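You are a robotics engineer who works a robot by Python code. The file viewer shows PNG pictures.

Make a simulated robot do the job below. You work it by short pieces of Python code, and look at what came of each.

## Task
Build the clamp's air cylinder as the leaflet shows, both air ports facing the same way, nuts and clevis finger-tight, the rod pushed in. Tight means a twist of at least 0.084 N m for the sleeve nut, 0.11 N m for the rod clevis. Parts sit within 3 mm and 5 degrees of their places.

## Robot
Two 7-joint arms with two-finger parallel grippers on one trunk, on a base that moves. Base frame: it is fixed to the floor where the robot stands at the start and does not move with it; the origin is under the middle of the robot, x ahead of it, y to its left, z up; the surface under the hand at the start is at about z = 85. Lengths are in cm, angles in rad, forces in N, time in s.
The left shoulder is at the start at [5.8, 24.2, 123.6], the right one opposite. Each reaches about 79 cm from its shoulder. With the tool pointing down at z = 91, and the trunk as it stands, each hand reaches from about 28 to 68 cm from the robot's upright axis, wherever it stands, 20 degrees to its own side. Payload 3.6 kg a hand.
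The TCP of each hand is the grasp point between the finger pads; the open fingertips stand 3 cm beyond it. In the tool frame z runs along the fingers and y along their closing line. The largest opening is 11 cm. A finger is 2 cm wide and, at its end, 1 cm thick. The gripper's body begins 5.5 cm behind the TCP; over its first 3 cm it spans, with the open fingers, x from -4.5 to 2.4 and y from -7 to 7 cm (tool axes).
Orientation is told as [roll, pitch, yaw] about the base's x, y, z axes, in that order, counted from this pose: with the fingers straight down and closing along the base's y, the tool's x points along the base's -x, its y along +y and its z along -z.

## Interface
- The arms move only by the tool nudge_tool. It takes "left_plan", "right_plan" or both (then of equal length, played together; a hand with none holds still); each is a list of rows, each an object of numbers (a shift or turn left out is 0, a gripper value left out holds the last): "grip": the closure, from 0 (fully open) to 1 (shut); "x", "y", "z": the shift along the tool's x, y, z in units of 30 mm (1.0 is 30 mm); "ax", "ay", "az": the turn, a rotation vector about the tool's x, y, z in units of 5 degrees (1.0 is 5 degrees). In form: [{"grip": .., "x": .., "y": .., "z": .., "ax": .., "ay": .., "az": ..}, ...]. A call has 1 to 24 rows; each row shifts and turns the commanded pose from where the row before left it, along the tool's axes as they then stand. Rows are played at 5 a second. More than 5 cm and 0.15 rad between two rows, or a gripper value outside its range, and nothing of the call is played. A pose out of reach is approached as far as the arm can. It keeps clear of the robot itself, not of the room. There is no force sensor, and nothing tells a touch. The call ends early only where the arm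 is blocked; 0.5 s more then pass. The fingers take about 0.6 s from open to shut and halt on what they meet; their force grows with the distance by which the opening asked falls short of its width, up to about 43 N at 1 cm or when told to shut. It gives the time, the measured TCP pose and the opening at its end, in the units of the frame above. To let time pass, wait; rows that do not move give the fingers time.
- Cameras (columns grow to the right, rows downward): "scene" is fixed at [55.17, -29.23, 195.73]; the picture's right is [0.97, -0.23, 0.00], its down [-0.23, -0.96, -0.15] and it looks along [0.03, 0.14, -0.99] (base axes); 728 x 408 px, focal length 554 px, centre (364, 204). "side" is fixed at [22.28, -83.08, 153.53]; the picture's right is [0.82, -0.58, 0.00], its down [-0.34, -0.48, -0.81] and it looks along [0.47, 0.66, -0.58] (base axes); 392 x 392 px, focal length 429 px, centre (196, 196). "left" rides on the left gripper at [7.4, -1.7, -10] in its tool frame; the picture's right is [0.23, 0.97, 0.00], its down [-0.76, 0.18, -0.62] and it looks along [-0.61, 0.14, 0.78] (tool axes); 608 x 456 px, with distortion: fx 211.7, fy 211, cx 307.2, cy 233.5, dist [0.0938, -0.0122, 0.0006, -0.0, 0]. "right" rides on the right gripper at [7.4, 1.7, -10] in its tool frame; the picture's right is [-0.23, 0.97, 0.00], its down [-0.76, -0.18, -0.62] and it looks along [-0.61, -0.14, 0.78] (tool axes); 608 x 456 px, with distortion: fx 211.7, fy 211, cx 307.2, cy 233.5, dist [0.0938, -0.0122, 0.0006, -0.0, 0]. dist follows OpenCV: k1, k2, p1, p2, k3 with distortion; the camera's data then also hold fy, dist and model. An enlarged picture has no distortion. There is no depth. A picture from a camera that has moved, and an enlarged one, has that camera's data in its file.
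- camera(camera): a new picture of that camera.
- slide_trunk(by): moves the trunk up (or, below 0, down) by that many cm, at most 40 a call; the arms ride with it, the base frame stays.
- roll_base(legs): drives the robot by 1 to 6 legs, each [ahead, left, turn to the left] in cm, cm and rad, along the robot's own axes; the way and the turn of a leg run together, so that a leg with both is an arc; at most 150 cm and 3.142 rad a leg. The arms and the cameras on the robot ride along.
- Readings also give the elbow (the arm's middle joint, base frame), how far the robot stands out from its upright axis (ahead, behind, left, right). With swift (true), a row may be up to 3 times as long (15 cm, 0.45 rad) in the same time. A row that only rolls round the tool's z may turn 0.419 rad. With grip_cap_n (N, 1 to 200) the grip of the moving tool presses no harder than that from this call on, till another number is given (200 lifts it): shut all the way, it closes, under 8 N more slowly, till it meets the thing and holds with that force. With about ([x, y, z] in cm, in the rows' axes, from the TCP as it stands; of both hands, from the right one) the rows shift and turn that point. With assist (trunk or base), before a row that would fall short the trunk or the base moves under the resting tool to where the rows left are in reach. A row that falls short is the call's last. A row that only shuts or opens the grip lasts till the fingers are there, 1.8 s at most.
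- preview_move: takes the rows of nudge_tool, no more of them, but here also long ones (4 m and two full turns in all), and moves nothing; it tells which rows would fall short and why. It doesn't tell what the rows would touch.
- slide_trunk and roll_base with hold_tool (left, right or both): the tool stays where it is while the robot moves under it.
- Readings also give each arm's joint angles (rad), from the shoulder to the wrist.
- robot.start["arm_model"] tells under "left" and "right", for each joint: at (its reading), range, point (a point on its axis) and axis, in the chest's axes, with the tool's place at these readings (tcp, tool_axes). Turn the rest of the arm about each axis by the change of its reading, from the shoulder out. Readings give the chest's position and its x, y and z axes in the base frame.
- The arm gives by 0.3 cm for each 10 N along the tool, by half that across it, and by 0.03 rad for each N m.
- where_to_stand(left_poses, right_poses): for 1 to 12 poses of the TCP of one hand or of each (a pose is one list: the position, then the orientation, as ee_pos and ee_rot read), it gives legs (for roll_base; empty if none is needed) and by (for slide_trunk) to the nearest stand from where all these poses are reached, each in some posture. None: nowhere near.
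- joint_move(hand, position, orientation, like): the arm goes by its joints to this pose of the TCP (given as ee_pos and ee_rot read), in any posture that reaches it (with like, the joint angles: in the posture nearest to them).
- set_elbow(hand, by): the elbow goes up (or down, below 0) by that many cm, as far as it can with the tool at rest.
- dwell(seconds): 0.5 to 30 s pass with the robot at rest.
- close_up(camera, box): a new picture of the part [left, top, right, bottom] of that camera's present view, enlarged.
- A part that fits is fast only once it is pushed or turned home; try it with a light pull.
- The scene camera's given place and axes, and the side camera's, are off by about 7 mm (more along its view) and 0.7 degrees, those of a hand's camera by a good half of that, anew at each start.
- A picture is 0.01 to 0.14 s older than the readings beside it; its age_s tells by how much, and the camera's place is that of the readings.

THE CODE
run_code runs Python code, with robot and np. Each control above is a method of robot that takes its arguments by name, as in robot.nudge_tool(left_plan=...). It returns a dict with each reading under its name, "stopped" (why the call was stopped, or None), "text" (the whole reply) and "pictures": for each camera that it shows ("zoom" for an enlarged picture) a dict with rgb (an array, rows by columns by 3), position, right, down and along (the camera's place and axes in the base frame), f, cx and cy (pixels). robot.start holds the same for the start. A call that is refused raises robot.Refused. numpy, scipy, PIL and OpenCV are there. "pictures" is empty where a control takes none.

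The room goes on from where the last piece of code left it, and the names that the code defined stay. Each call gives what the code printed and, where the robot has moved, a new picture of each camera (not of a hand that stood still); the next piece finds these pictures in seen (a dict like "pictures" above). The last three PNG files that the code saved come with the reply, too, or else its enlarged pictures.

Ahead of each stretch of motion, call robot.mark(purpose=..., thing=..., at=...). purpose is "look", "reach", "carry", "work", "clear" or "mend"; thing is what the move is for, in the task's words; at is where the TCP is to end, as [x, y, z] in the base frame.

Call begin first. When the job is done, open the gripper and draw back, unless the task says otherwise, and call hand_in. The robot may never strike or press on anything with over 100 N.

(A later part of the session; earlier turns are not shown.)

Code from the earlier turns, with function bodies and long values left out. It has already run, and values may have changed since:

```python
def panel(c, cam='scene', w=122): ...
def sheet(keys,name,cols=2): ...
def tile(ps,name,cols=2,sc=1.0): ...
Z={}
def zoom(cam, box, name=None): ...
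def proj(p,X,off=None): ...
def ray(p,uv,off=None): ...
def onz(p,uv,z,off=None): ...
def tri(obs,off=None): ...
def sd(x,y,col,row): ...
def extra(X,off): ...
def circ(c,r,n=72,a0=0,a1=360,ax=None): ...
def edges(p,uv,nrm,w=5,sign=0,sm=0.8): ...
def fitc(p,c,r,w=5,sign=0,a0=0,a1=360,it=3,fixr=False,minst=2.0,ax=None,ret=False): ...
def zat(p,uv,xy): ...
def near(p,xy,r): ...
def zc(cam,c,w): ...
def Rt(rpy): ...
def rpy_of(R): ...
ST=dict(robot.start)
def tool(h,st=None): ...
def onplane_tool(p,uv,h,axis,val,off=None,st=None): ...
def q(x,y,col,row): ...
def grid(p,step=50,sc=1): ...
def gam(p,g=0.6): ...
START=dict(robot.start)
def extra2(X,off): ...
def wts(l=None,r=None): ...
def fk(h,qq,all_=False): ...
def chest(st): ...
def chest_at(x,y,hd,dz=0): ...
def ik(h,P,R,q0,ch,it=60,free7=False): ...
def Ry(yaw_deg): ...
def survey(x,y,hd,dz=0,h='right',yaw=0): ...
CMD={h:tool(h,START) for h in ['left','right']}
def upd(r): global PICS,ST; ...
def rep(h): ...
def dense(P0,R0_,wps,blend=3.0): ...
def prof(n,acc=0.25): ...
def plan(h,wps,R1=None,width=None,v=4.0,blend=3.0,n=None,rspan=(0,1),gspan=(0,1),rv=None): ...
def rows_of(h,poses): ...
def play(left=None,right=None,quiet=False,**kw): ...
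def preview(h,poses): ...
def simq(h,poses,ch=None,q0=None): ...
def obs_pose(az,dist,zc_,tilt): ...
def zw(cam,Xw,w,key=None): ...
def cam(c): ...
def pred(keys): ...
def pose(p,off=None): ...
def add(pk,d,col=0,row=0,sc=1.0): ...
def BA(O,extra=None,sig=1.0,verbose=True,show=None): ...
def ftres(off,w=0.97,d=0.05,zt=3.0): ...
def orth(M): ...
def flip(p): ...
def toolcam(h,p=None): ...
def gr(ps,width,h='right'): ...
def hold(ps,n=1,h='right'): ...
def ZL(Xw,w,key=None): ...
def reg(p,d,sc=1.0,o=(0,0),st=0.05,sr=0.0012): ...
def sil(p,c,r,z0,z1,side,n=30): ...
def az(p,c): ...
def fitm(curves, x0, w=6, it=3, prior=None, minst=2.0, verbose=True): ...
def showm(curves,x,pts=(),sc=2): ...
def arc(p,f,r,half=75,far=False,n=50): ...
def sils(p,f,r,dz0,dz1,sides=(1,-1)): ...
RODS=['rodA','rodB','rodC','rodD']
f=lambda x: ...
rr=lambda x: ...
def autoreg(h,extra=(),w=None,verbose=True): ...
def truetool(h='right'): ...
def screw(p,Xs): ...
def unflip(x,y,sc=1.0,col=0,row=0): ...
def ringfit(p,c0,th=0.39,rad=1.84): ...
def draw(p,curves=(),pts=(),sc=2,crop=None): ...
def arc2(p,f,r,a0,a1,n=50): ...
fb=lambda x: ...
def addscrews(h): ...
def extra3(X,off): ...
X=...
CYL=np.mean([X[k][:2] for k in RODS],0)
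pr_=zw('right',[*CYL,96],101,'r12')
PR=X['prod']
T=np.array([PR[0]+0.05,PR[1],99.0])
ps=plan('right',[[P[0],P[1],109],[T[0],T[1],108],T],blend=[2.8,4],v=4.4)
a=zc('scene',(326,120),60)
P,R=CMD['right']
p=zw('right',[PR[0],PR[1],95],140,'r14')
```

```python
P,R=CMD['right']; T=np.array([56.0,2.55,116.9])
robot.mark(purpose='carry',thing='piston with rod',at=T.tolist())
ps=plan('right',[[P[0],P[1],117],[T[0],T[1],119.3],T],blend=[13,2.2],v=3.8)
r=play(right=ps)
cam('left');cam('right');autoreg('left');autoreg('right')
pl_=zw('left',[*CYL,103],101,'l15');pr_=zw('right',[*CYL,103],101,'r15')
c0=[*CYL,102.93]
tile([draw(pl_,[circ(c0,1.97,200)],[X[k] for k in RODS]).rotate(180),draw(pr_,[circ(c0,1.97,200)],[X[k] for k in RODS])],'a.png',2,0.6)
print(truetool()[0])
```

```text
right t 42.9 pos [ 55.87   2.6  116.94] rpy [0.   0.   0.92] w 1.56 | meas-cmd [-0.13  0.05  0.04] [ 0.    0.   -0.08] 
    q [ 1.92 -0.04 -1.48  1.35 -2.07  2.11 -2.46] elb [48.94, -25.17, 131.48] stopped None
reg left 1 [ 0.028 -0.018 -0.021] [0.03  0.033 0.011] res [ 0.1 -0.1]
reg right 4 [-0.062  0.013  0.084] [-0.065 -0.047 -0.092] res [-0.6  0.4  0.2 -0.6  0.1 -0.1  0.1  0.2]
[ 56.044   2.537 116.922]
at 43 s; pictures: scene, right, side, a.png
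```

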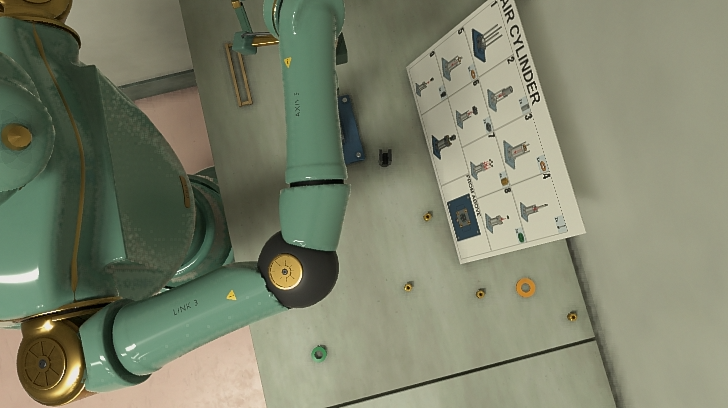

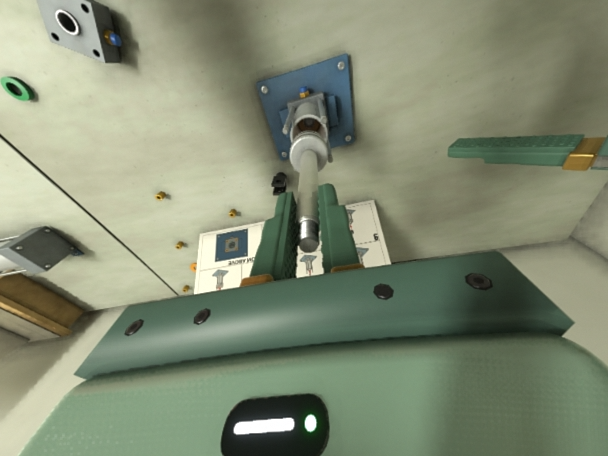

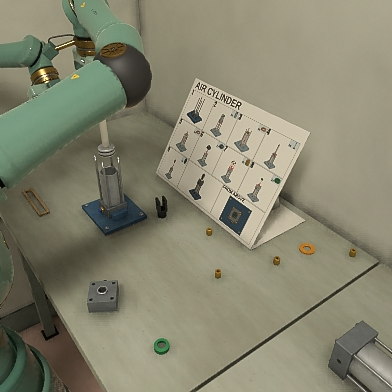

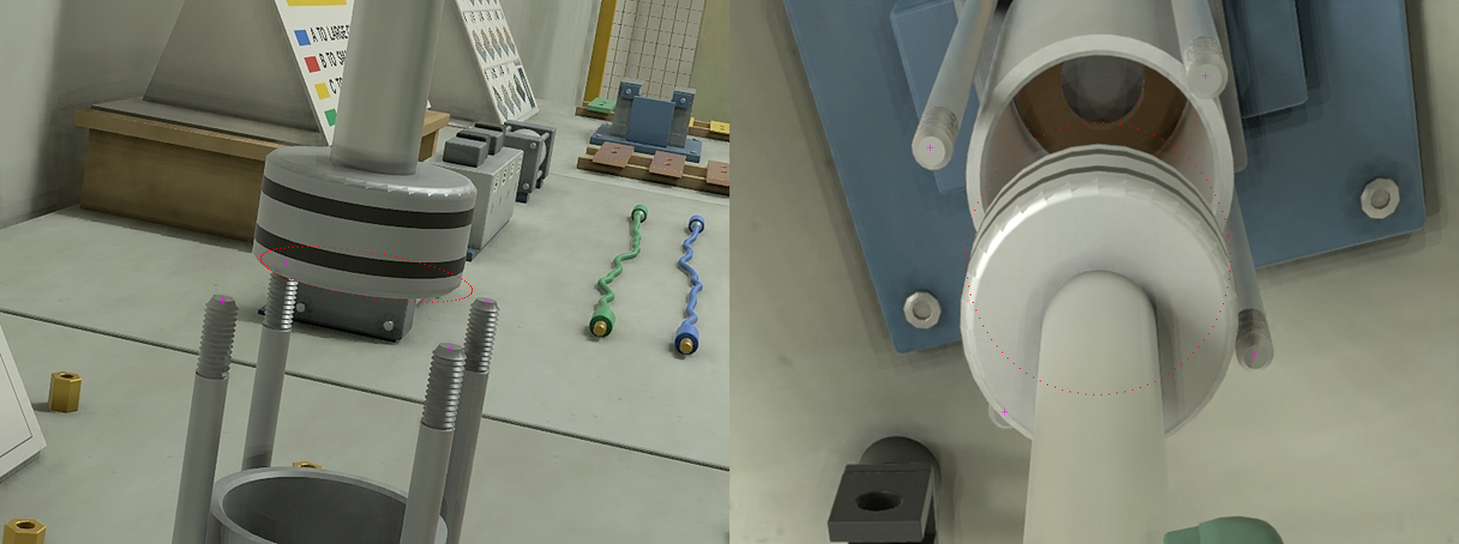

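```python
def pistfit(pl_,pr_,c0,w=8):
    up=lambda d:(lambda x:x[:3]+[0,0,d])
    cv=sils(pl_,f,rr,0.35,1.5)+[arc(pr_,up(1.55),rr,half=60,far=True),arc(pr_,up(0.28),rr,half=50),arc(pl_,up(0.28),rr,half=60)]
    x=fitm(cv,[*c0,1.97],w=w,prior=[1,1,1,0.02]); return cv,x
cv,x=pistfit(pl_,pr_,[56.15,2.52,102.95])
cvr=sils(pl_,f,0.775,2.2,4.5)+sils(pr_,f,0.775,2.2,4.5)
xr=fitm(cvr,x[:3],w=6,prior=[1,1,.001])
print(x[:2]-CYL,xr[:2]-CYL)
tile(showm(cv,x,[X[k] for k in RODS]),'a.png',2,0.6)
```

```text
fit [ 56.144   2.541 103.022   1.963] [(29, 0.72), (30, 0.28), (18, 0.85), (40, 0.27), (50, 0.09)]
fit [ 56.157   2.552 103.022] [(22, 0.87), (26, 0.38), (2, 1.87), (30, 0.02)]
[ 0.196 -0.026] [ 0.209 -0.015]
at 43 s; pictures: a.png
```

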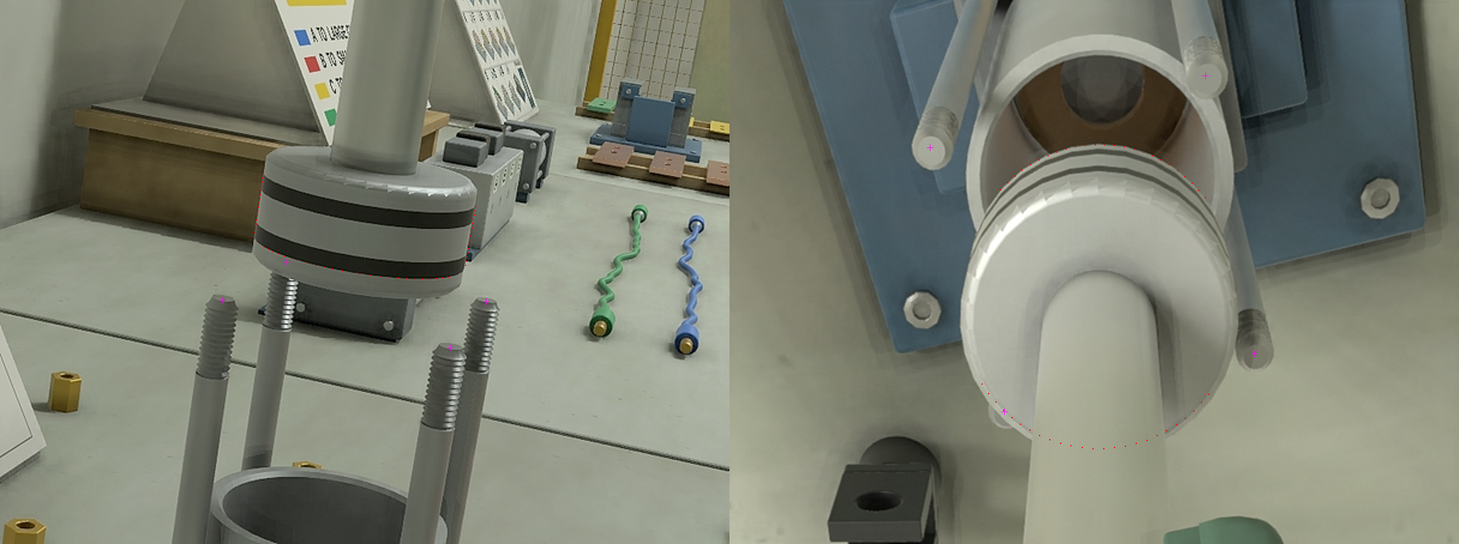

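```python
P,R=CMD['right']; T=np.array([P[0]-0.15,P[1]+0.02,112.6])
robot.mark(purpose='carry',thing='piston with rod',at=T.tolist())
r=play(right=plan('right',[[T[0],T[1],116],T],n=5,blend=0.8))
cam('left');cam('right');autoreg('left');autoreg('right')
pl_=zw('left',[*CYL,99.5],101,'l16');pr_=zw('right',[*CYL,99],101,'r16')
cv,x=pistfit(pl_,pr_,[55.97,2.56,98.7],w=6);print(x[:2]-CYL,truetool()[0])
tile(showm(cv,x,[X[k] for k in RODS]),'a.png',2,0.6)
```

```text
right t 44.4 pos [ 55.81   2.43 112.59] rpy [0.   0.   0.92] w 1.56 | meas-cmd [-0.04 -0.14 -0.01] [ 0.    0.   -0.08] 
    q [ 1.84 -0.03 -1.5   1.41 -2.1   2.04 -2.39] elb [49.37, -25.65, 128.84] stopped None
reg left 1 [ 0.033 -0.019 -0.022] [0.031 0.037 0.014] res [ 0.1 -0.1]
reg right 4 [-0.054 -0.096  0.023] [ 0.084 -0.021 -0.109] res [-0.7  0.2  0.2 -0.7  0.1 -0.1  0.2  0.1]
fit [56.009  2.535 98.826  1.958] [(10, 0.76), (30, 0.35), (21, 0.83), (44, 0.22), (45, 0.05)]
[ 0.061 -0.032] [ 55.928   2.512 112.715]
at 44 s; pictures: scene, right, side, a.png
```

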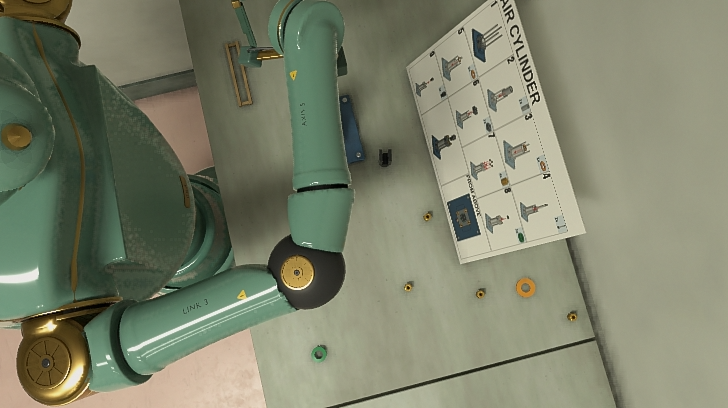

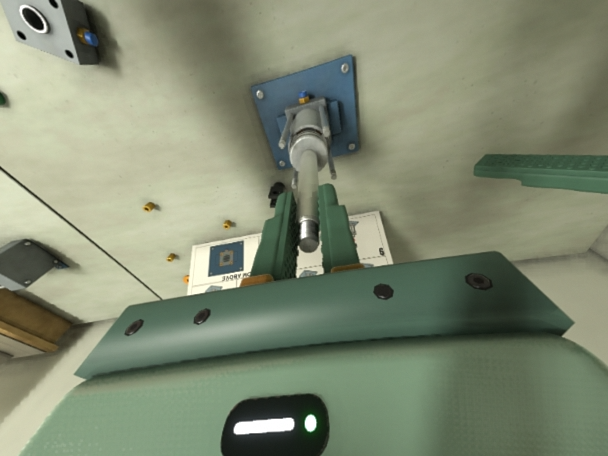

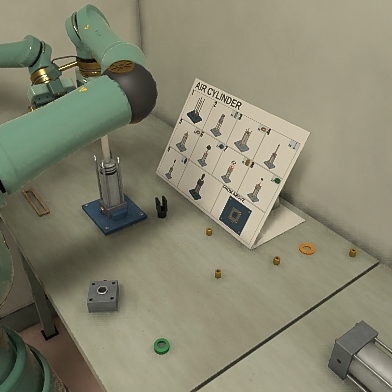

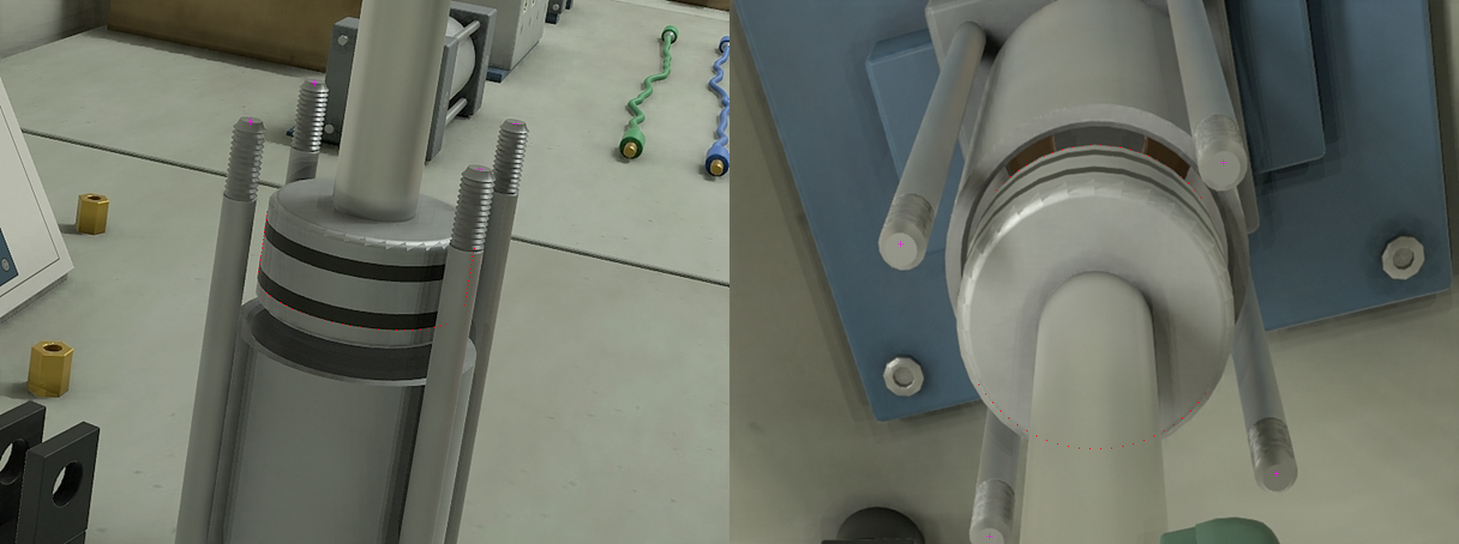

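```python
P,R=CMD['right']; xy=P[:2]+[-0.04,0.03]
robot.mark(purpose='work',thing='piston with rod',at=[*xy,103.8])
r=play(right=[(np.array([*xy,z]),R,None) for z in (112.4,112.1,111.8,111.5,111.1,110.6)])
d=tool('right')[0][2]-CMD['right'][0][2]
if d<0.3:
    r=play(right=plan('right',[[*xy,103.75]],n=8))
cam('left');cam('right');autoreg('left');autoreg('right')
pl_=zw('left',[*CYL,100],101,'l17');pr_=zw('right',[*CYL,102],140,'r17')
print(truetool()[0])
tile([draw(pl_,[circ([*CYL,98.29],2.31,200)],[X[k] for k in RODS]).rotate(180),draw(pr_,[circ([*CYL,105.45],0.5,60)],[X[k] for k in RODS])],'a.png',2,0.6)
```

```text
right t 46.0 pos [ 55.77   2.58 110.6 ] rpy [ 0.11 -0.11  0.92] w 1.56 | meas-cmd [-0.04 -0.02  0.  ] [ 0.12 -0.11 -0.08] 
    q [ 1.8  -0.02 -1.52  1.44 -2.12  2.   -2.36] elb [49.84, -25.5, 127.55] stopped None
right t 47.9 pos [ 55.83   2.59 104.12] rpy [0.06 0.11 1.03] w 1.56 | meas-cmd [ 0.02 -0.01  0.37] [0.06 0.12 0.03] 
    q [ 1.66 -0.02 -1.57  1.45 -2.2   1.91 -2.31] elb [50.06, -25.76, 122.97] stopped None
reg left 1 [0.009 0.037 0.02 ] [-0.047  0.003  0.016] res [0.  0.1]
reg right 3 [-0.019 -0.059 -0.011] [ 0.059  0.034 -0.115] res [-0.4  0.   0.6 -0.6 -0.1  0.2]
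[ 55.809   2.55  104.093]
at 48 s; pictures: scene, right, side, a.png
```

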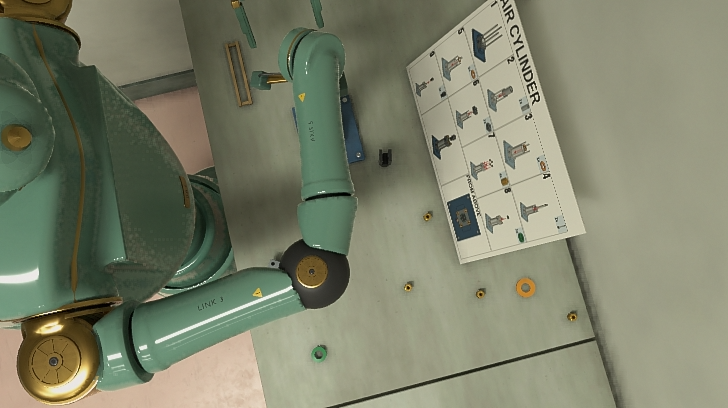

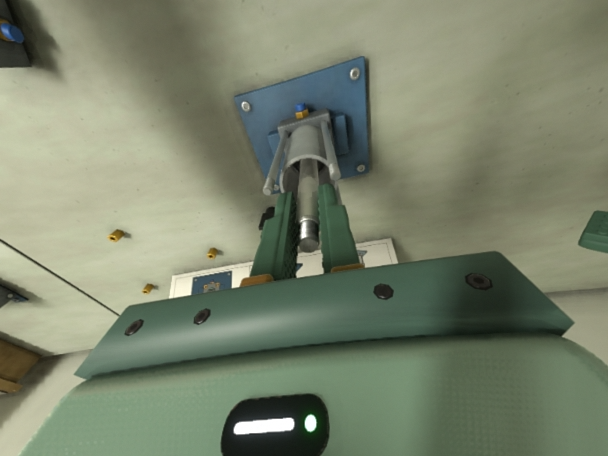

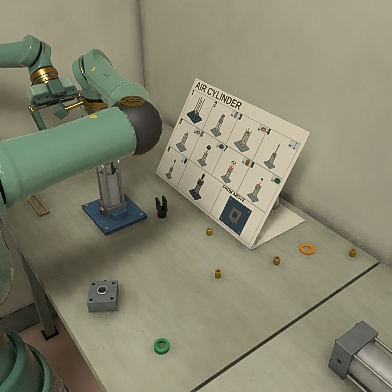

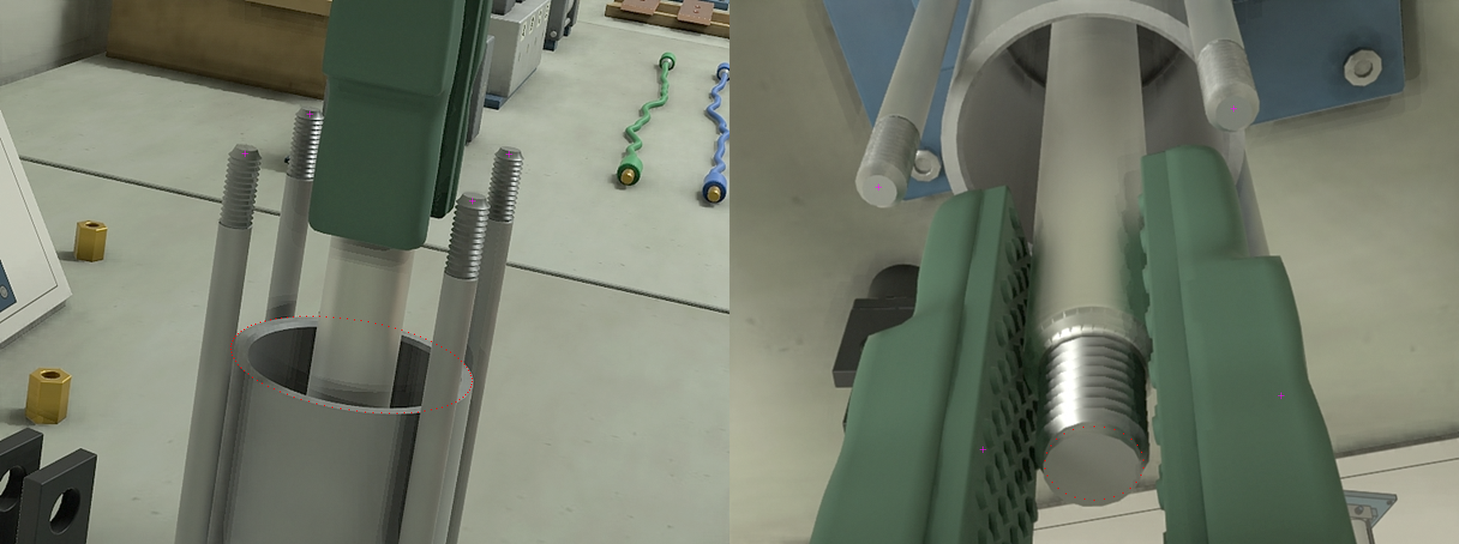

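```python
for uv in [(75,378),(575,325),(130,306),(500,252)]: print(onplane_tool(Z['st_right'],uv,'right',0,2.4,st=START))
print('leaf',onz(Z['st_scene'],(459,264),85.05),tri([(Z['st_scene'],(586,233)),(Z['st_side'],(311,131))])[0],onz(Z['st_side'],(305,219),85.1),onz(Z['st_side'],(250,248),85.1))
print('back edge',onz(Z['st_scene'],(595,338),85.05),onz(Z['st_scene'],(568,240),85.05))
R2=X['ring2']
for b in [(21,-8,0.3),(21,-12,0.25),(22,-12,0.35),(22,-10,0.45),(22,-14,0.6),(22,-15,0.75)]:
    ch=chest_at(*b); out=[]
    for nm,P,Rr in [('ring2',[R2[0],R2[1],88],Ry(90)),('n3',[77.7,-35.5,88.3],Ry(0)),('n4',[94,-43.8,88.3],Ry(0)),('n4t',[93.2,-43.8,88.3],Rt([0,-0.26,0])),('cyl',[*CYL,105],Ry(0)),('green',[44.7,-39.5,88.2],Ry(0))]:
        qq,e1,e2=ik('right',P,Rr,ST['right_joint angles'],ch,free7=True); out.append('%s J4 %.2f J7 %.2f e%.1f el%s'%(nm,qq[3],qq[6],e1,(ch[0]+ch[1]@fk('right',qq,True)[2][3]).round(0)))
    print(b,*out,sep='\n   ')
print(ST['stands out'],ST['robot x, y, heading'])
```

```text
[ 2.4   -5.039 -7.6  ]
[ 2.4    5.347 -7.577]
[ 2.4   -5.07  -5.727]
[ 2.4    5.388 -5.794]
leaf [ 75.35  -28.924  85.05 ] [ 90.369 -28.862 111.884] [ 95.168 -28.01   85.1  ] [ 76.187 -28.253  85.1  ]
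back edge [ 97.511 -48.742  85.05 ] [ 97.73  -29.234  85.05 ]
(21, -8, 0.3)
   ring2 J4 0.92 J7 -4.73 e0.0 el[ 61. -43. 118.]
   n3 J4 1.52 J7 -2.83 e0.0 el[ 56. -51. 118.]
   n4 J4 0.33 J7 -3.63 e3.8 el[ 63. -38. 116.]
   n4t J4 0.58 J7 -3.39 e0.0 el[ 61. -42. 116.]
   cyl J4 1.93 J7 -1.84 e0.0 el[ 64. -25. 122.]
   green J4 2.51 J7 -2.55 e1.3 el[ 30. -60. 121.]
(21, -12, 0.25)
   ring2 J4 0.86 J7 -4.69 e0.0 el[ 61. -45. 118.]
   n3 J4 1.49 J7 -2.77 e0.0 el[ 57. -53. 117.]
   n4 J4 0.07 J7 -3.71 e4.0 el[ 62. -37. 115.]
   n4t J4 0.57 J7 -3.32 e0.0 el[ 61. -45. 115.]
   cyl J4 1.73 J7 -1.90 e0.0 el[ 63. -26. 122.]
   green J4 2.51 J7 -2.16 e2.1 el[ 40. -64. 121.]
(22, -12, 0.35)
   ring2 J4 1.11 J7 -4.55 e0.0 el[ 63. -47. 119.]
   n3 J4 1.64 J7 -2.68 e0.0 el[ 58. -54. 118.]
   n4 J4 0.39 J7 -3.55 e1.3 el[ 65. -41. 116.]
   n4t J4 0.90 J7 -3.12 e0.0 el[ 62. -49. 117.]
   cyl J4 1.85 J7 -1.79 e0.0 el[ 66. -25. 122.]
   green J4 2.51 J7 -2.28 e3.0 el[ 38. -64. 121.]
(22, -10, 0.45)
   ring2 J4 1.22 J7 -4.55 e0.0 el[ 63. -47. 120.]
   n3 J4 1.71 J7 -2.69 e0.0 el[ 58. -53. 120.]
   n4 J4 0.26 J7 -3.69 e0.2 el[ 67. -38. 115.]
   n4t J4 1.00 J7 -3.11 e0.0 el[ 62. -48. 118.]
   cyl J4 2.03 J7 -1.71 e0.0 el[ 68. -24. 122.]
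   green J4 2.51 J7 -2.61 e2.6 el[ 31. -60. 122.]
(22, -14, 0.6)
   ring2 J4 1.39 J7 -4.40 e0.0 el[ 65. -50. 121.]
   n3 J4 1.84 J7 -2.54 e0.0 el[ 61. -54. 122.]
   n4 J4 0.78 J7 -3.36 e0.0 el[ 67. -46. 118.]
   n4t J4 1.21 J7 -2.92 e0.0 el[ 64. -51. 120.]
   cyl J4 2.02 J7 -1.63 e0.0 el[ 70. -22. 121.]
   green J4 2.51 J7 -2.00 e3.7 el[ 44. -62. 127.]
(22, -15, 0.75)
   ring2 J4 1.50 J7 -4.36 e0.0 el[ 66. -50. 122.]
   n3 J4 1.92 J7 -2.48 e0.0 el[ 62. -53. 124.]
   n4 J4 0.95 J7 -3.29 e0.0 el[ 68. -46. 120.]
   n4t J4 1.32 J7 -2.87 e0.0 el[ 65. -51. 122.]
   cyl J4 2.13 J7 -1.54 e0.0 el[ 73. -21. 121.]
   green J4 2.51 J7 -1.89 e3.1 el[ 48. -59. 130.]
[48.7, 29.7, 60.7, 29.6] [13.1, -5.27, -0.005]
at 48 s; pictures: none, as the robot has not moved
```

```python
P,R=CMD['right']
robot.mark(purpose='clear',thing='piston with rod',at=[P[0],P[1],110.5])
ps=[(P+[0,0,0.3],R,1-5.4/11)]
CMD0=CMD['right']; CMD['right']=(ps[0][0],R); ps+=plan('right',[[P[0],P[1],110.5]],n=3); CMD['right']=CMD0
r=play(right=ps)
def base_to(x,y,hd,hold_tool=None):
    b=ST['robot x, y, heading']; h0=BASE[2]; d=np.array([x-BASE[0],y-BASE[1]]); th=hd-h0
    d=np.array([[np.cos(h0),np.sin(h0)],[-np.sin(h0),np.cos(h0)]])@d
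    if abs(th)>1e-3:
        V=np.array([[np.sin(th),-(1-np.cos(th))],[1-np.cos(th),np.sin(th)]])/th; d=np.linalg.solve(V,d)
    return [float(d[0]),float(d[1]),float(th)]
BASE=np.array([13.1,-5.2,-0.002])
leg=base_to(21.3,-13,0.55); print(leg)
# the arc's way
for s_ in (0.25,0.5,0.75,1):
    th=leg[2]*s_; V=np.array([[np.sin(th),-(1-np.cos(th))],[1-np.cos(th),np.sin(th)]])/th; print(BASE[:2]+V@np.array(leg[:2])*s_)
robot.mark(purpose='reach',thing='second orange ring',at=[P[0],P[1],110.5])
r=robot.roll_base(legs=[leg],hold_tool='both'); upd(r); print(r['text'])
```

```text
right t 49.1 pos [ 55.76   2.64 110.51] rpy [0.06 0.11 1.03] w 5.37 | meas-cmd [-0.05  0.04  0.01] [0.06 0.12 0.03] 
    q [ 1.8  -0.02 -1.52  1.43 -2.11  1.99 -2.35] elb [49.7, -25.82, 127.59] stopped None
[5.857637043317556, -9.85243366980211, 0.552]
[14.729 -7.554]
[16.667 -9.662]
[ 18.877 -11.484]
[ 21.316 -12.984]
t: 54.3
left_ee_pos: [52.69, 17.83, 106.5]
left_ee_rot: [-0.004, -0.73, -1.477]
left_gripper_width: 11.01
left_joint angles: [1.239, 0.696, -1.063, 1.765, 2.459, -1.768, -0.485]
left_elbow: [24.61, 38.59, 114.07]
right_ee_pos: [55.84, 2.77, 110.43]
right_ee_rot: [0.005, -0.001, 0.015]
right_gripper_width: 5.37
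right_joint angles: [1.709, 0.389, -1.407, 1.993, -2.208, 2.126, -1.728]
right_elbow: [69.06, -22.48, 125.02]
trunk travel left (down, up): [-35.1, 41.2]
robot x, y, heading: [21.17, -12.55, 0.545]
stands out: [53.7, 32.6, 49.8, 39.3]
chest position: [24.6, -10.8, 123.76]
chest axes: [[0.8479, 0.5194, -0.1063], [-0.5224, 0.8527, 0.0001], [0.0907, 0.0555, 0.9943]]
at 54 s; pictures: scene, right, side
```

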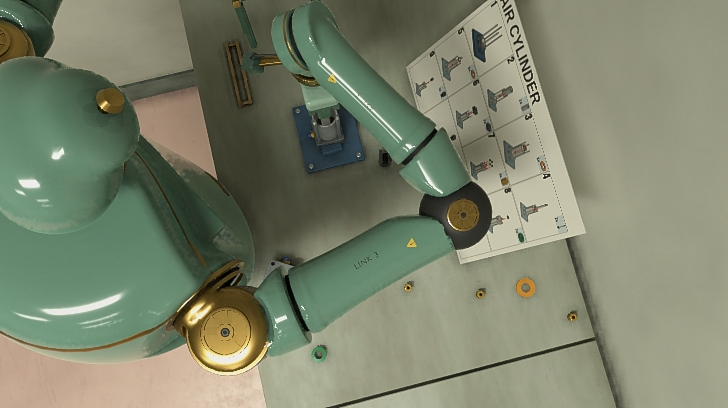

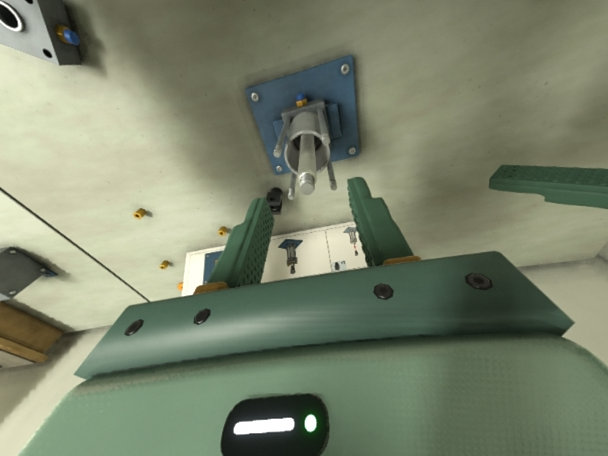

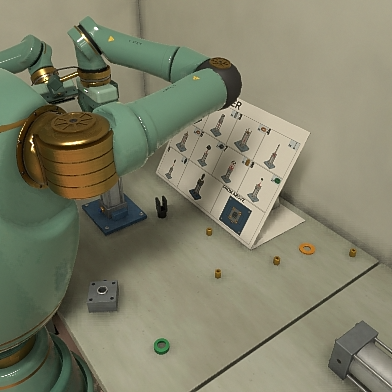

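```python
BASE=np.array([21.2,-12.7,0.548])
cam('right');autoreg('right');P,R=truetool();print(P,np.degrees(rpy_of(R)),CMD['right'][0])
p=zw('right',[*CYL,105],101,'r18'); c=fitc(p,[*CYL,105.45],0.5,8);print(c)
CMD['right']=(P,Ry(1.0))
T=np.array([R2[0],R2[1],90.4])
ps=plan('right',[[68,-38,110.5],[T[0],T[1]-0.6,99],T],Ry(-8),blend=[16,5],v=4.4,width=5.6)
print(len(ps),simq('right',ps));preview('right',ps)
print([p[0].round(0).tolist() for p in ps])
tile([draw(p,[circ(c[0],0.5,60)],[X[k] for k in RODS],sc=1)],'a.png',1)
```

```text
reg right 4 [-0.055  0.03   0.076] [-0.07  -0.06  -0.026] res [-0.3  0.4  0.2 -0.2 -0.1 -0.2  0.1  0. ]
[ 55.865   2.719 110.484] [ 0.062 -0.127  0.903] [ 55.81   2.6  110.5 ]
(array([ 56.016,   2.61 , 105.45 ]), np.float64(0.49676917076049093), np.float64(0.2400039578770436), 81)
21 (array([ 1.38,  1.29, -1.65,  1.36, -1.98,  1.41, -2.78]), np.float64(0.0), np.float64(0.0), array([ 63.4, -49.5, 120. ]))
every row is in reach
[[56.0, 2.0, 110.0], [56.0, 1.0, 110.0], [57.0, -1.0, 110.0], [58.0, -4.0, 110.0], [59.0, -7.0, 110.0], [60.0, -11.0, 110.0], [61.0, -16.0, 110.0], [63.0, -20.0, 110.0], [64.0, -24.0, 110.0], [65.0, -28.0, 110.0], [67.0, -32.0, 110.0], [70.0, -35.0, 109.0], [74.0, -37.0, 107.0], [77.0, -37.0, 105.0], [81.0, -37.0, 103.0], [85.0, -37.0, 100.0], [86.0, -37.0, 97.0], [87.0, -37.0, 94.0], [87.0, -36.0, 92.0], [87.0, -36.0, 91.0], [87.0, -36.0, 90.0]]
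at 54 s; pictures: scene, side, a.png
```

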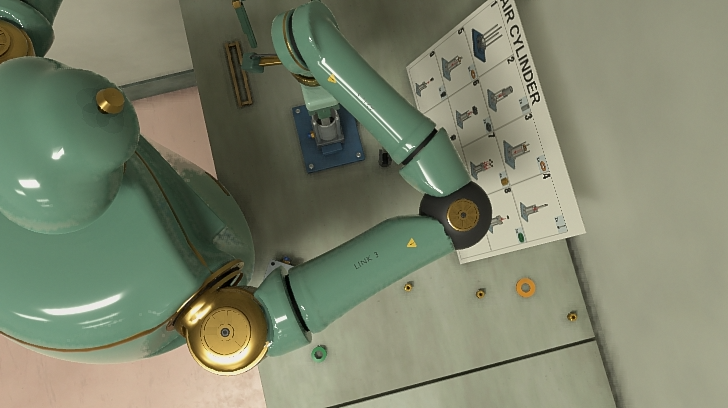

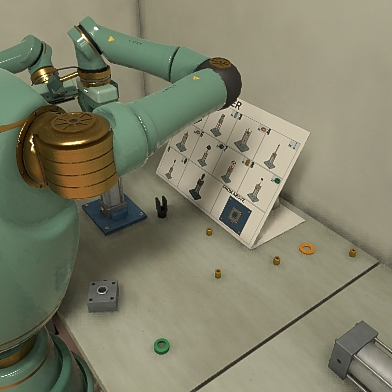

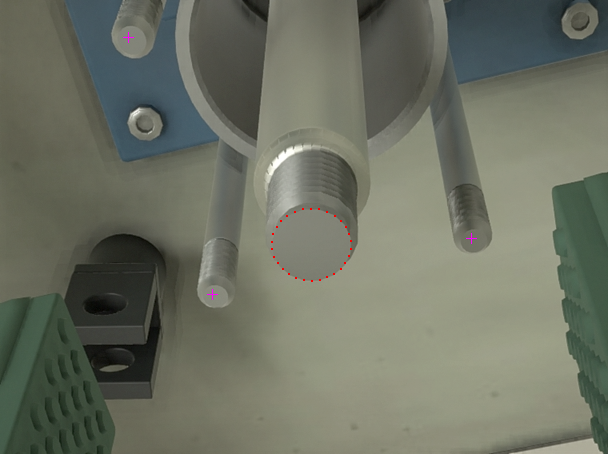

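```python
robot.mark(purpose='reach',thing='second orange ring',at=T.tolist())
ps=[(a,b,None) for a,b,_ in ps]
r=play(right=ps)
cam('right')
p=zw('right',R2,101,'r19')
c=fitc(p,R2,1.84,14,a0=-80,a1=80,fixr=True);print(c,toolcam('right')[0])
cv=[arc(p,f,1.84,half=80,far=True),arc(p,fb,1.84,half=50)]
x=fitm(cv,c[0],w=5); print('rel',x-toolcam('right')[0])
w_=zw('right',[96,-44,85],150,'r19w')
tile(showm(cv,x,sc=1)+[gam(w_,0.8)],'a.png',2)
```

```text
right t 58.7 pos [ 86.74 -36.38  90.3 ] rpy [ 0.06 -0.06 -7.79] w 5.37 | meas-cmd [-0.15 -0.04 -0.1 ] [ 0.05 -0.06  0.21] 
    q [ 1.3   1.29 -1.56  1.36 -2.01  1.43 -2.79] elb [63.5, -49.9, 119.62] stopped None
(array([ 87.112, -36.392,  85.377]), 1.84, np.float64(0.24430869540072062), 90) [ 86.846 -36.468  90.343]
fit [ 87.072 -36.385  85.437] [(50, 0.26), (46, 0.25)]
rel [ 0.226  0.083 -4.905]
at 59 s; pictures: scene, right, side, a.png
```

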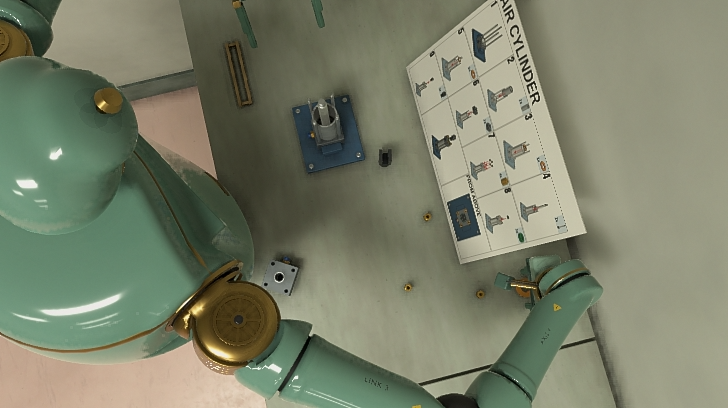

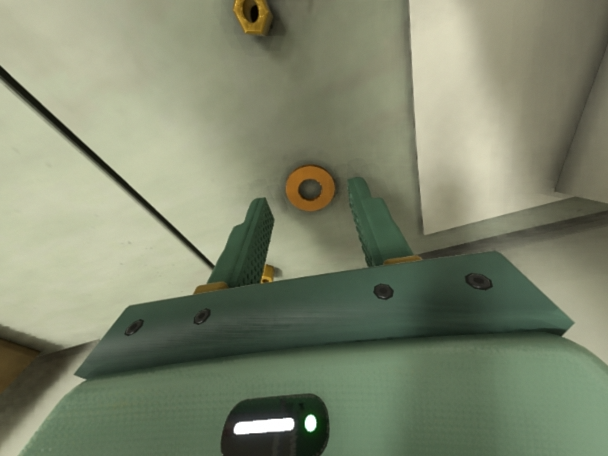

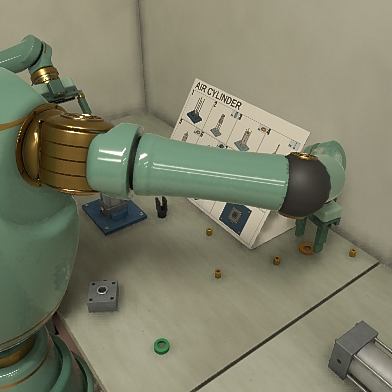

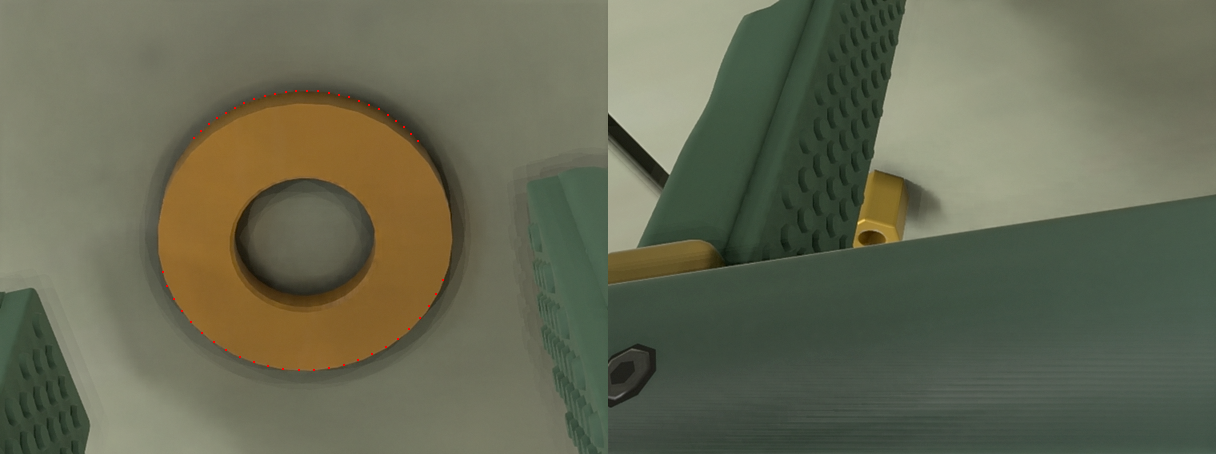

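```python
P,R=CMD['right']; T=P+[0.2,0.08,-2.24]
robot.mark(purpose='reach',thing='second orange ring',at=T.tolist())
ps=plan('right',[T],n=3); ps=[(a,b,1-4.8/11) for a,b,_ in ps]
r=play(right=gr(hold(ps),3.25),grip_cap_n=14)
cam('right')
p=zw('right',[T[0],T[1],85.4],101,'r20')
cv=[arc(p,f,1.84,half=50,far=True),arc(p,fb,1.84,half=50)]
P,R=truetool()
x=fitm(cv,P+R@[0.0,0,2.68],w=7); print('in tool',(x-P)@R)
tile(showm(cv,x,sc=1),'a.png',1)
```

```text
right t 61.2 pos [ 86.95 -36.26  88.17] rpy [-0.06  0.06 -7.79] w 3.57 | meas-cmd [-0.14  0.    0.01] [-0.05  0.06  0.21] 
    q [ 1.25  1.25 -1.56  1.3  -1.98  1.37 -2.79] elb [63.7, -48.85, 118.81] stopped None
fit [ 86.835 -36.147  85.4  ] [(50, 0.16), (50, 0.17)]
in tool [0.051 0.005 2.683]
at 61 s; pictures: scene, right, side, a.png
```

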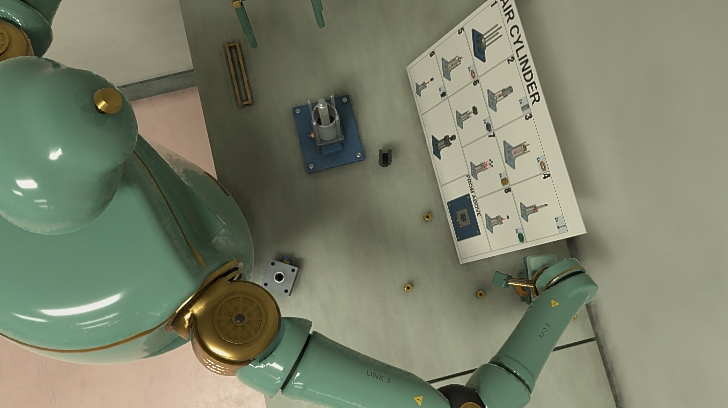

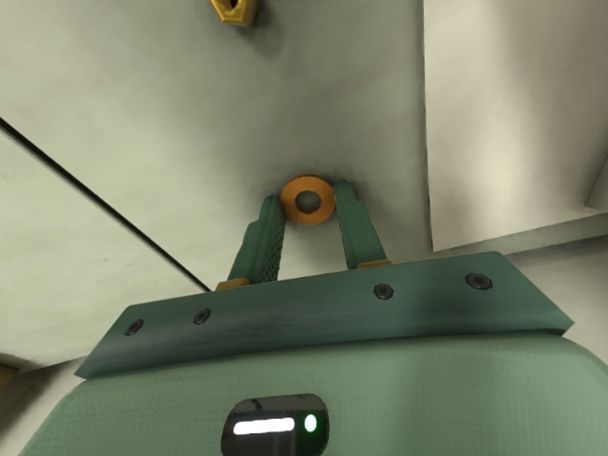

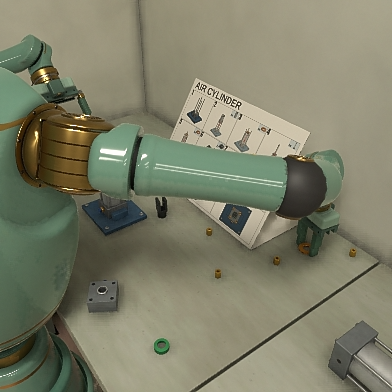

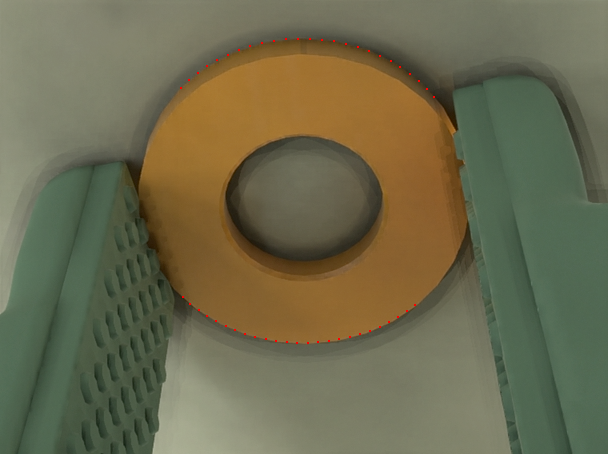

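```python
P,R=CMD['right']; T=np.array([56.08,2.58,109.1])
robot.mark(purpose='carry',thing='second orange ring',at=T.tolist())
ps=plan('right',[[P[0],P[1]-0.6,98],[68,-38,109],[T[0],T[1],112.5],T],Ry(1),blend=[5,16,3],v=4.4,rspan=(0.3,0.9))
print(len(ps))
r=play(right=ps)
cam('left');cam('right');autoreg('left');autoreg('right')
pl_=zw('left',[*CYL,104.5],101,'l21');pr_=zw('right',[*CYL,105.5],101,'r21')
P,R=truetool(); print(P,P+R@[0.05,0,2.68])
cv=[arc(pr_,f,1.84,half=50,far=True),arc(pr_,fb,1.84,half=50)]
x=fitm(cv,P+R@[0.05,0,2.68],w=5)
cvr=sils(pl_,f,0.775,-5,-2)+[arc(pr_,f,0.5,half=170)]
xr=fitm(cvr,[56.0,2.6,105.45],w=6,prior=[1,1,.02]); print(x-xr)
tile(showm(cv+[(p,(lambda y,g=g:g(xr))) for p,g in cvr],x,[X[k] for k in RODS]),'a.png',2,0.6)
```

```text
22
right t 66.0 pos [ 55.97   2.74 109.06] rpy [ 0.34 -0.29  1.09] w 3.55 | meas-cmd [-0.11  0.16 -0.04] [ 0.35 -0.28  0.09] 
    q [ 1.68  0.4  -1.44  2.   -2.23  2.09 -1.71] elb [69.08, -22.75, 124.35] stopped None
reg left 2 [-0.025 -0.023  0.047] [-0.006 -0.044 -0.014] res [ 0.5  0.  -0.6 -0.1]
reg right 4 [-0.044  0.081 -0.093] [-0.046 -0.003 -0.108] res [-0.1 -0.2  0.8 -0.1 -0.2  0.5 -0.5  0.2]
[ 56.077   2.631 108.918] [ 56.039   2.642 106.238]
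fit [ 56.033   2.653 106.248] [(50, 0.22), (50, 0.24)]
fit [ 55.951   2.584 105.547] [(7, 2.11), (30, 0.16), (38, 0.46)]
[0.082 0.069 0.701]
at 66 s; pictures: scene, right, side, a.png
```

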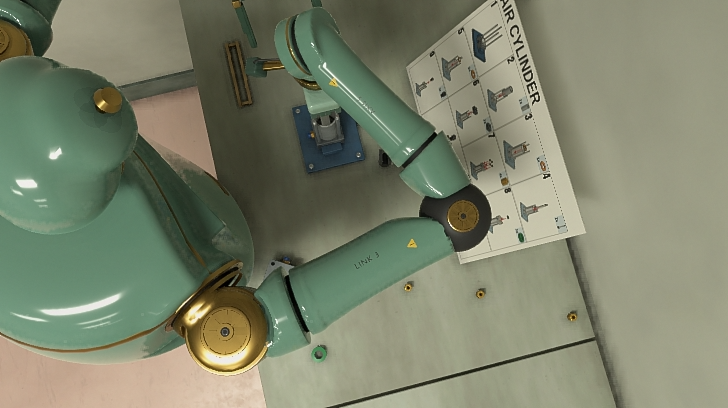

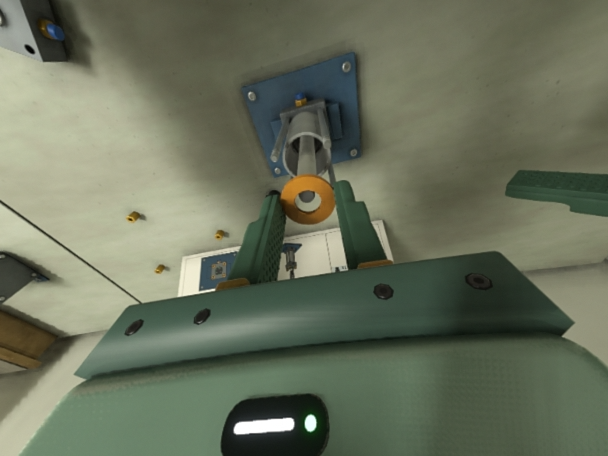

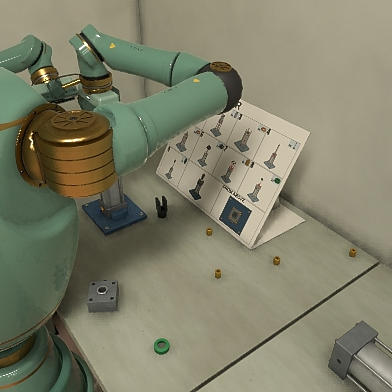

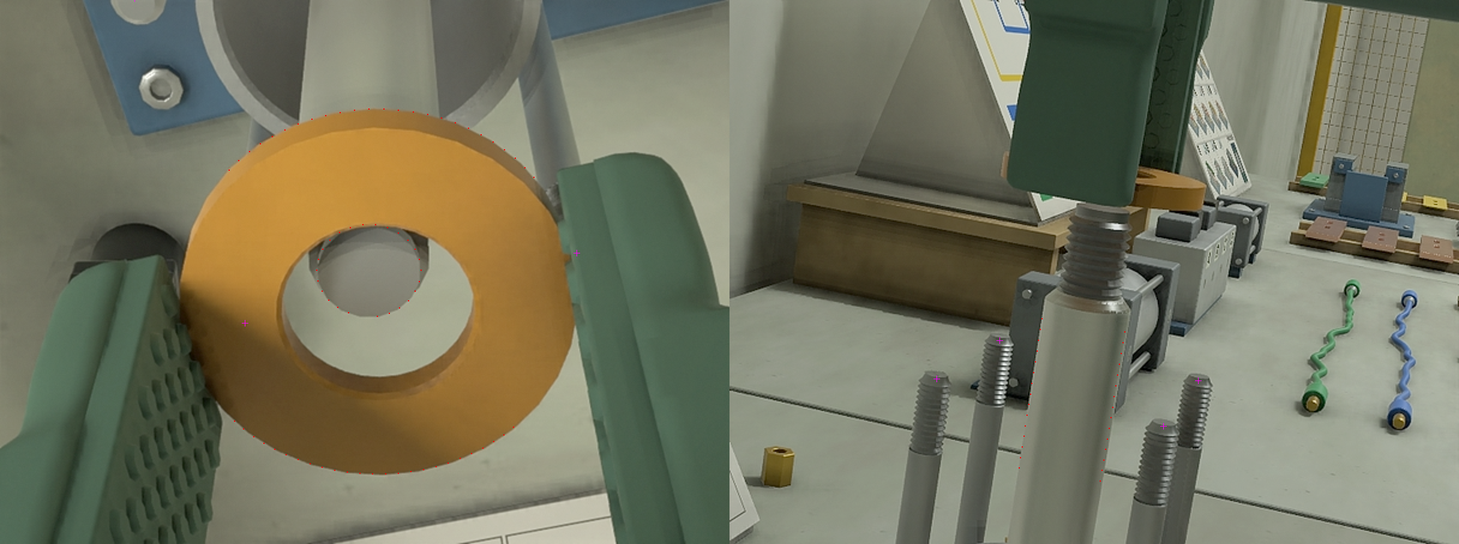

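```python
P,R=CMD['right']; xy=P[:2]+[-0.07,-0.07]
robot.mark(purpose='carry',thing='second orange ring',at=[*xy,101.65])
r=play(right=[(np.array([*xy,z]),R,None) for z in (108.8,108.2,107.5,106.9,106.3,105.3,104.0,102.8,102.0,101.65)])
cam('right');autoreg('right');P,R_=truetool()
pr_=zw('right',[*CYL,99],101,'r22')
cv=[arc(pr_,fb,1.84,half=50)]
x=fitm(cv,P+R_@[0.05,0,2.68],w=5,prior=[1,1,0.001]);print(P,x-[*CYL,0],(x-P)@R_)
tile(showm(cv,x,[X[k] for k in RODS],sc=1),'a.png',1)
```

```text
right t 68.3 pos [ 55.94   2.69 101.47] rpy [ 0.34 -0.17  1.09] w 3.55 | meas-cmd [-0.07  0.18 -0.18] [ 0.35 -0.17  0.09] 
    q [ 1.54  0.41 -1.54  2.01 -2.34  1.96 -1.65] elb [69.21, -23.01, 119.95] stopped None
reg right 3 [-0.01  -0.01   0.072] [-0.008  0.004 -0.039] res [-0.2  0.4  0.2 -0.6  0.   0. ]
fit [55.955  2.608 98.924] [(50, 0.23)]
[ 55.996   2.594 101.604] [ 0.006  0.04  98.924] [0.053 0.006 2.68 ]
at 68 s; pictures: scene, right, side, a.png
```

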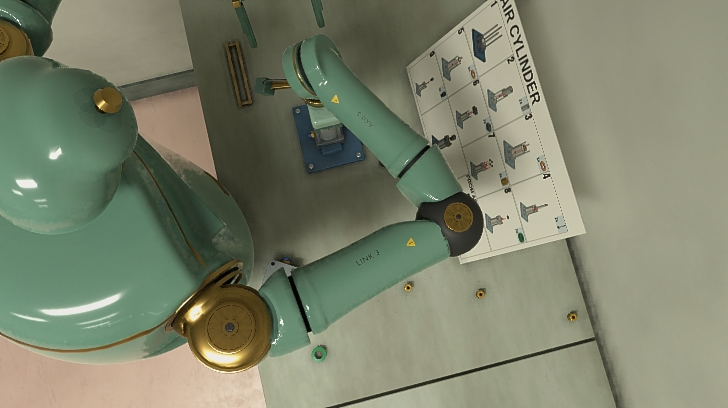

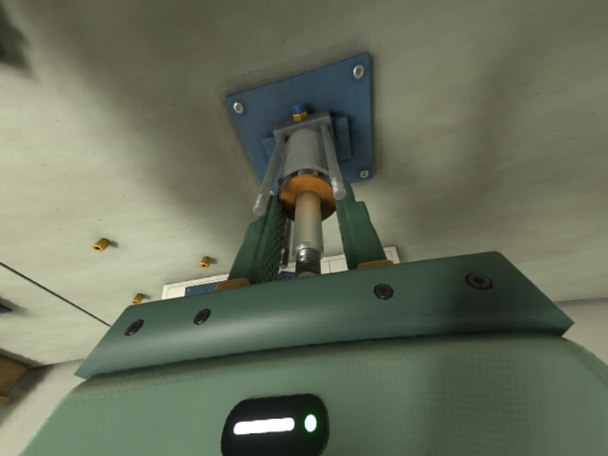

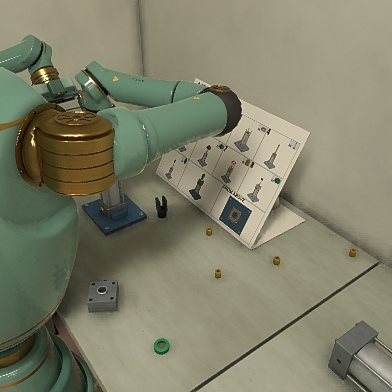

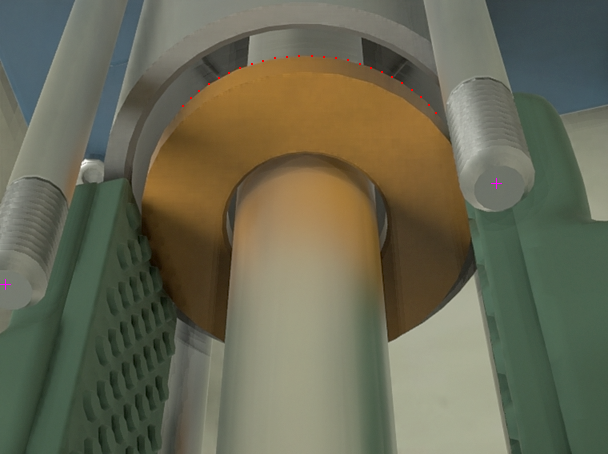

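```python
P,R=CMD['right']
robot.mark(purpose='clear',thing='second orange ring',at=[P[0],P[1],110.5])
ps=[(P,R,1-5.0/11),(P,R,None)]+plan('right',[[P[0],P[1],110.5]],n=5)
ps[3:]=[(a,b,1-7.6/11) for a,b,_ in ps[3:]]
r=play(right=ps)
cam('right');autoreg('right')
pr_=zw('right',[*CYL,97],101,'r23')
tile([draw(pr_,[circ([*CYL,90.12+1.8+0.39],1.84,150)],sc=1)],'a.png',1)
```

```text
right t 70.4 pos [ 55.94   2.7  110.41] rpy [ 0.34 -0.17  1.09] w 7.63 | meas-cmd [-0.07  0.19 -0.09] [ 0.35 -0.17  0.09] 
    q [ 1.72  0.4  -1.43  2.   -2.18  2.09 -1.71] elb [69.3, -22.98, 125.14] stopped None
reg right 4 [ 0.002 -0.021  0.02 ] [ 0.017 -0.002  0.   ] res [-0.   0.4  0.2 -0.4 -0.2 -0.1  0.  -0. ]
at 70 s; pictures: scene, right, side, a.png
```

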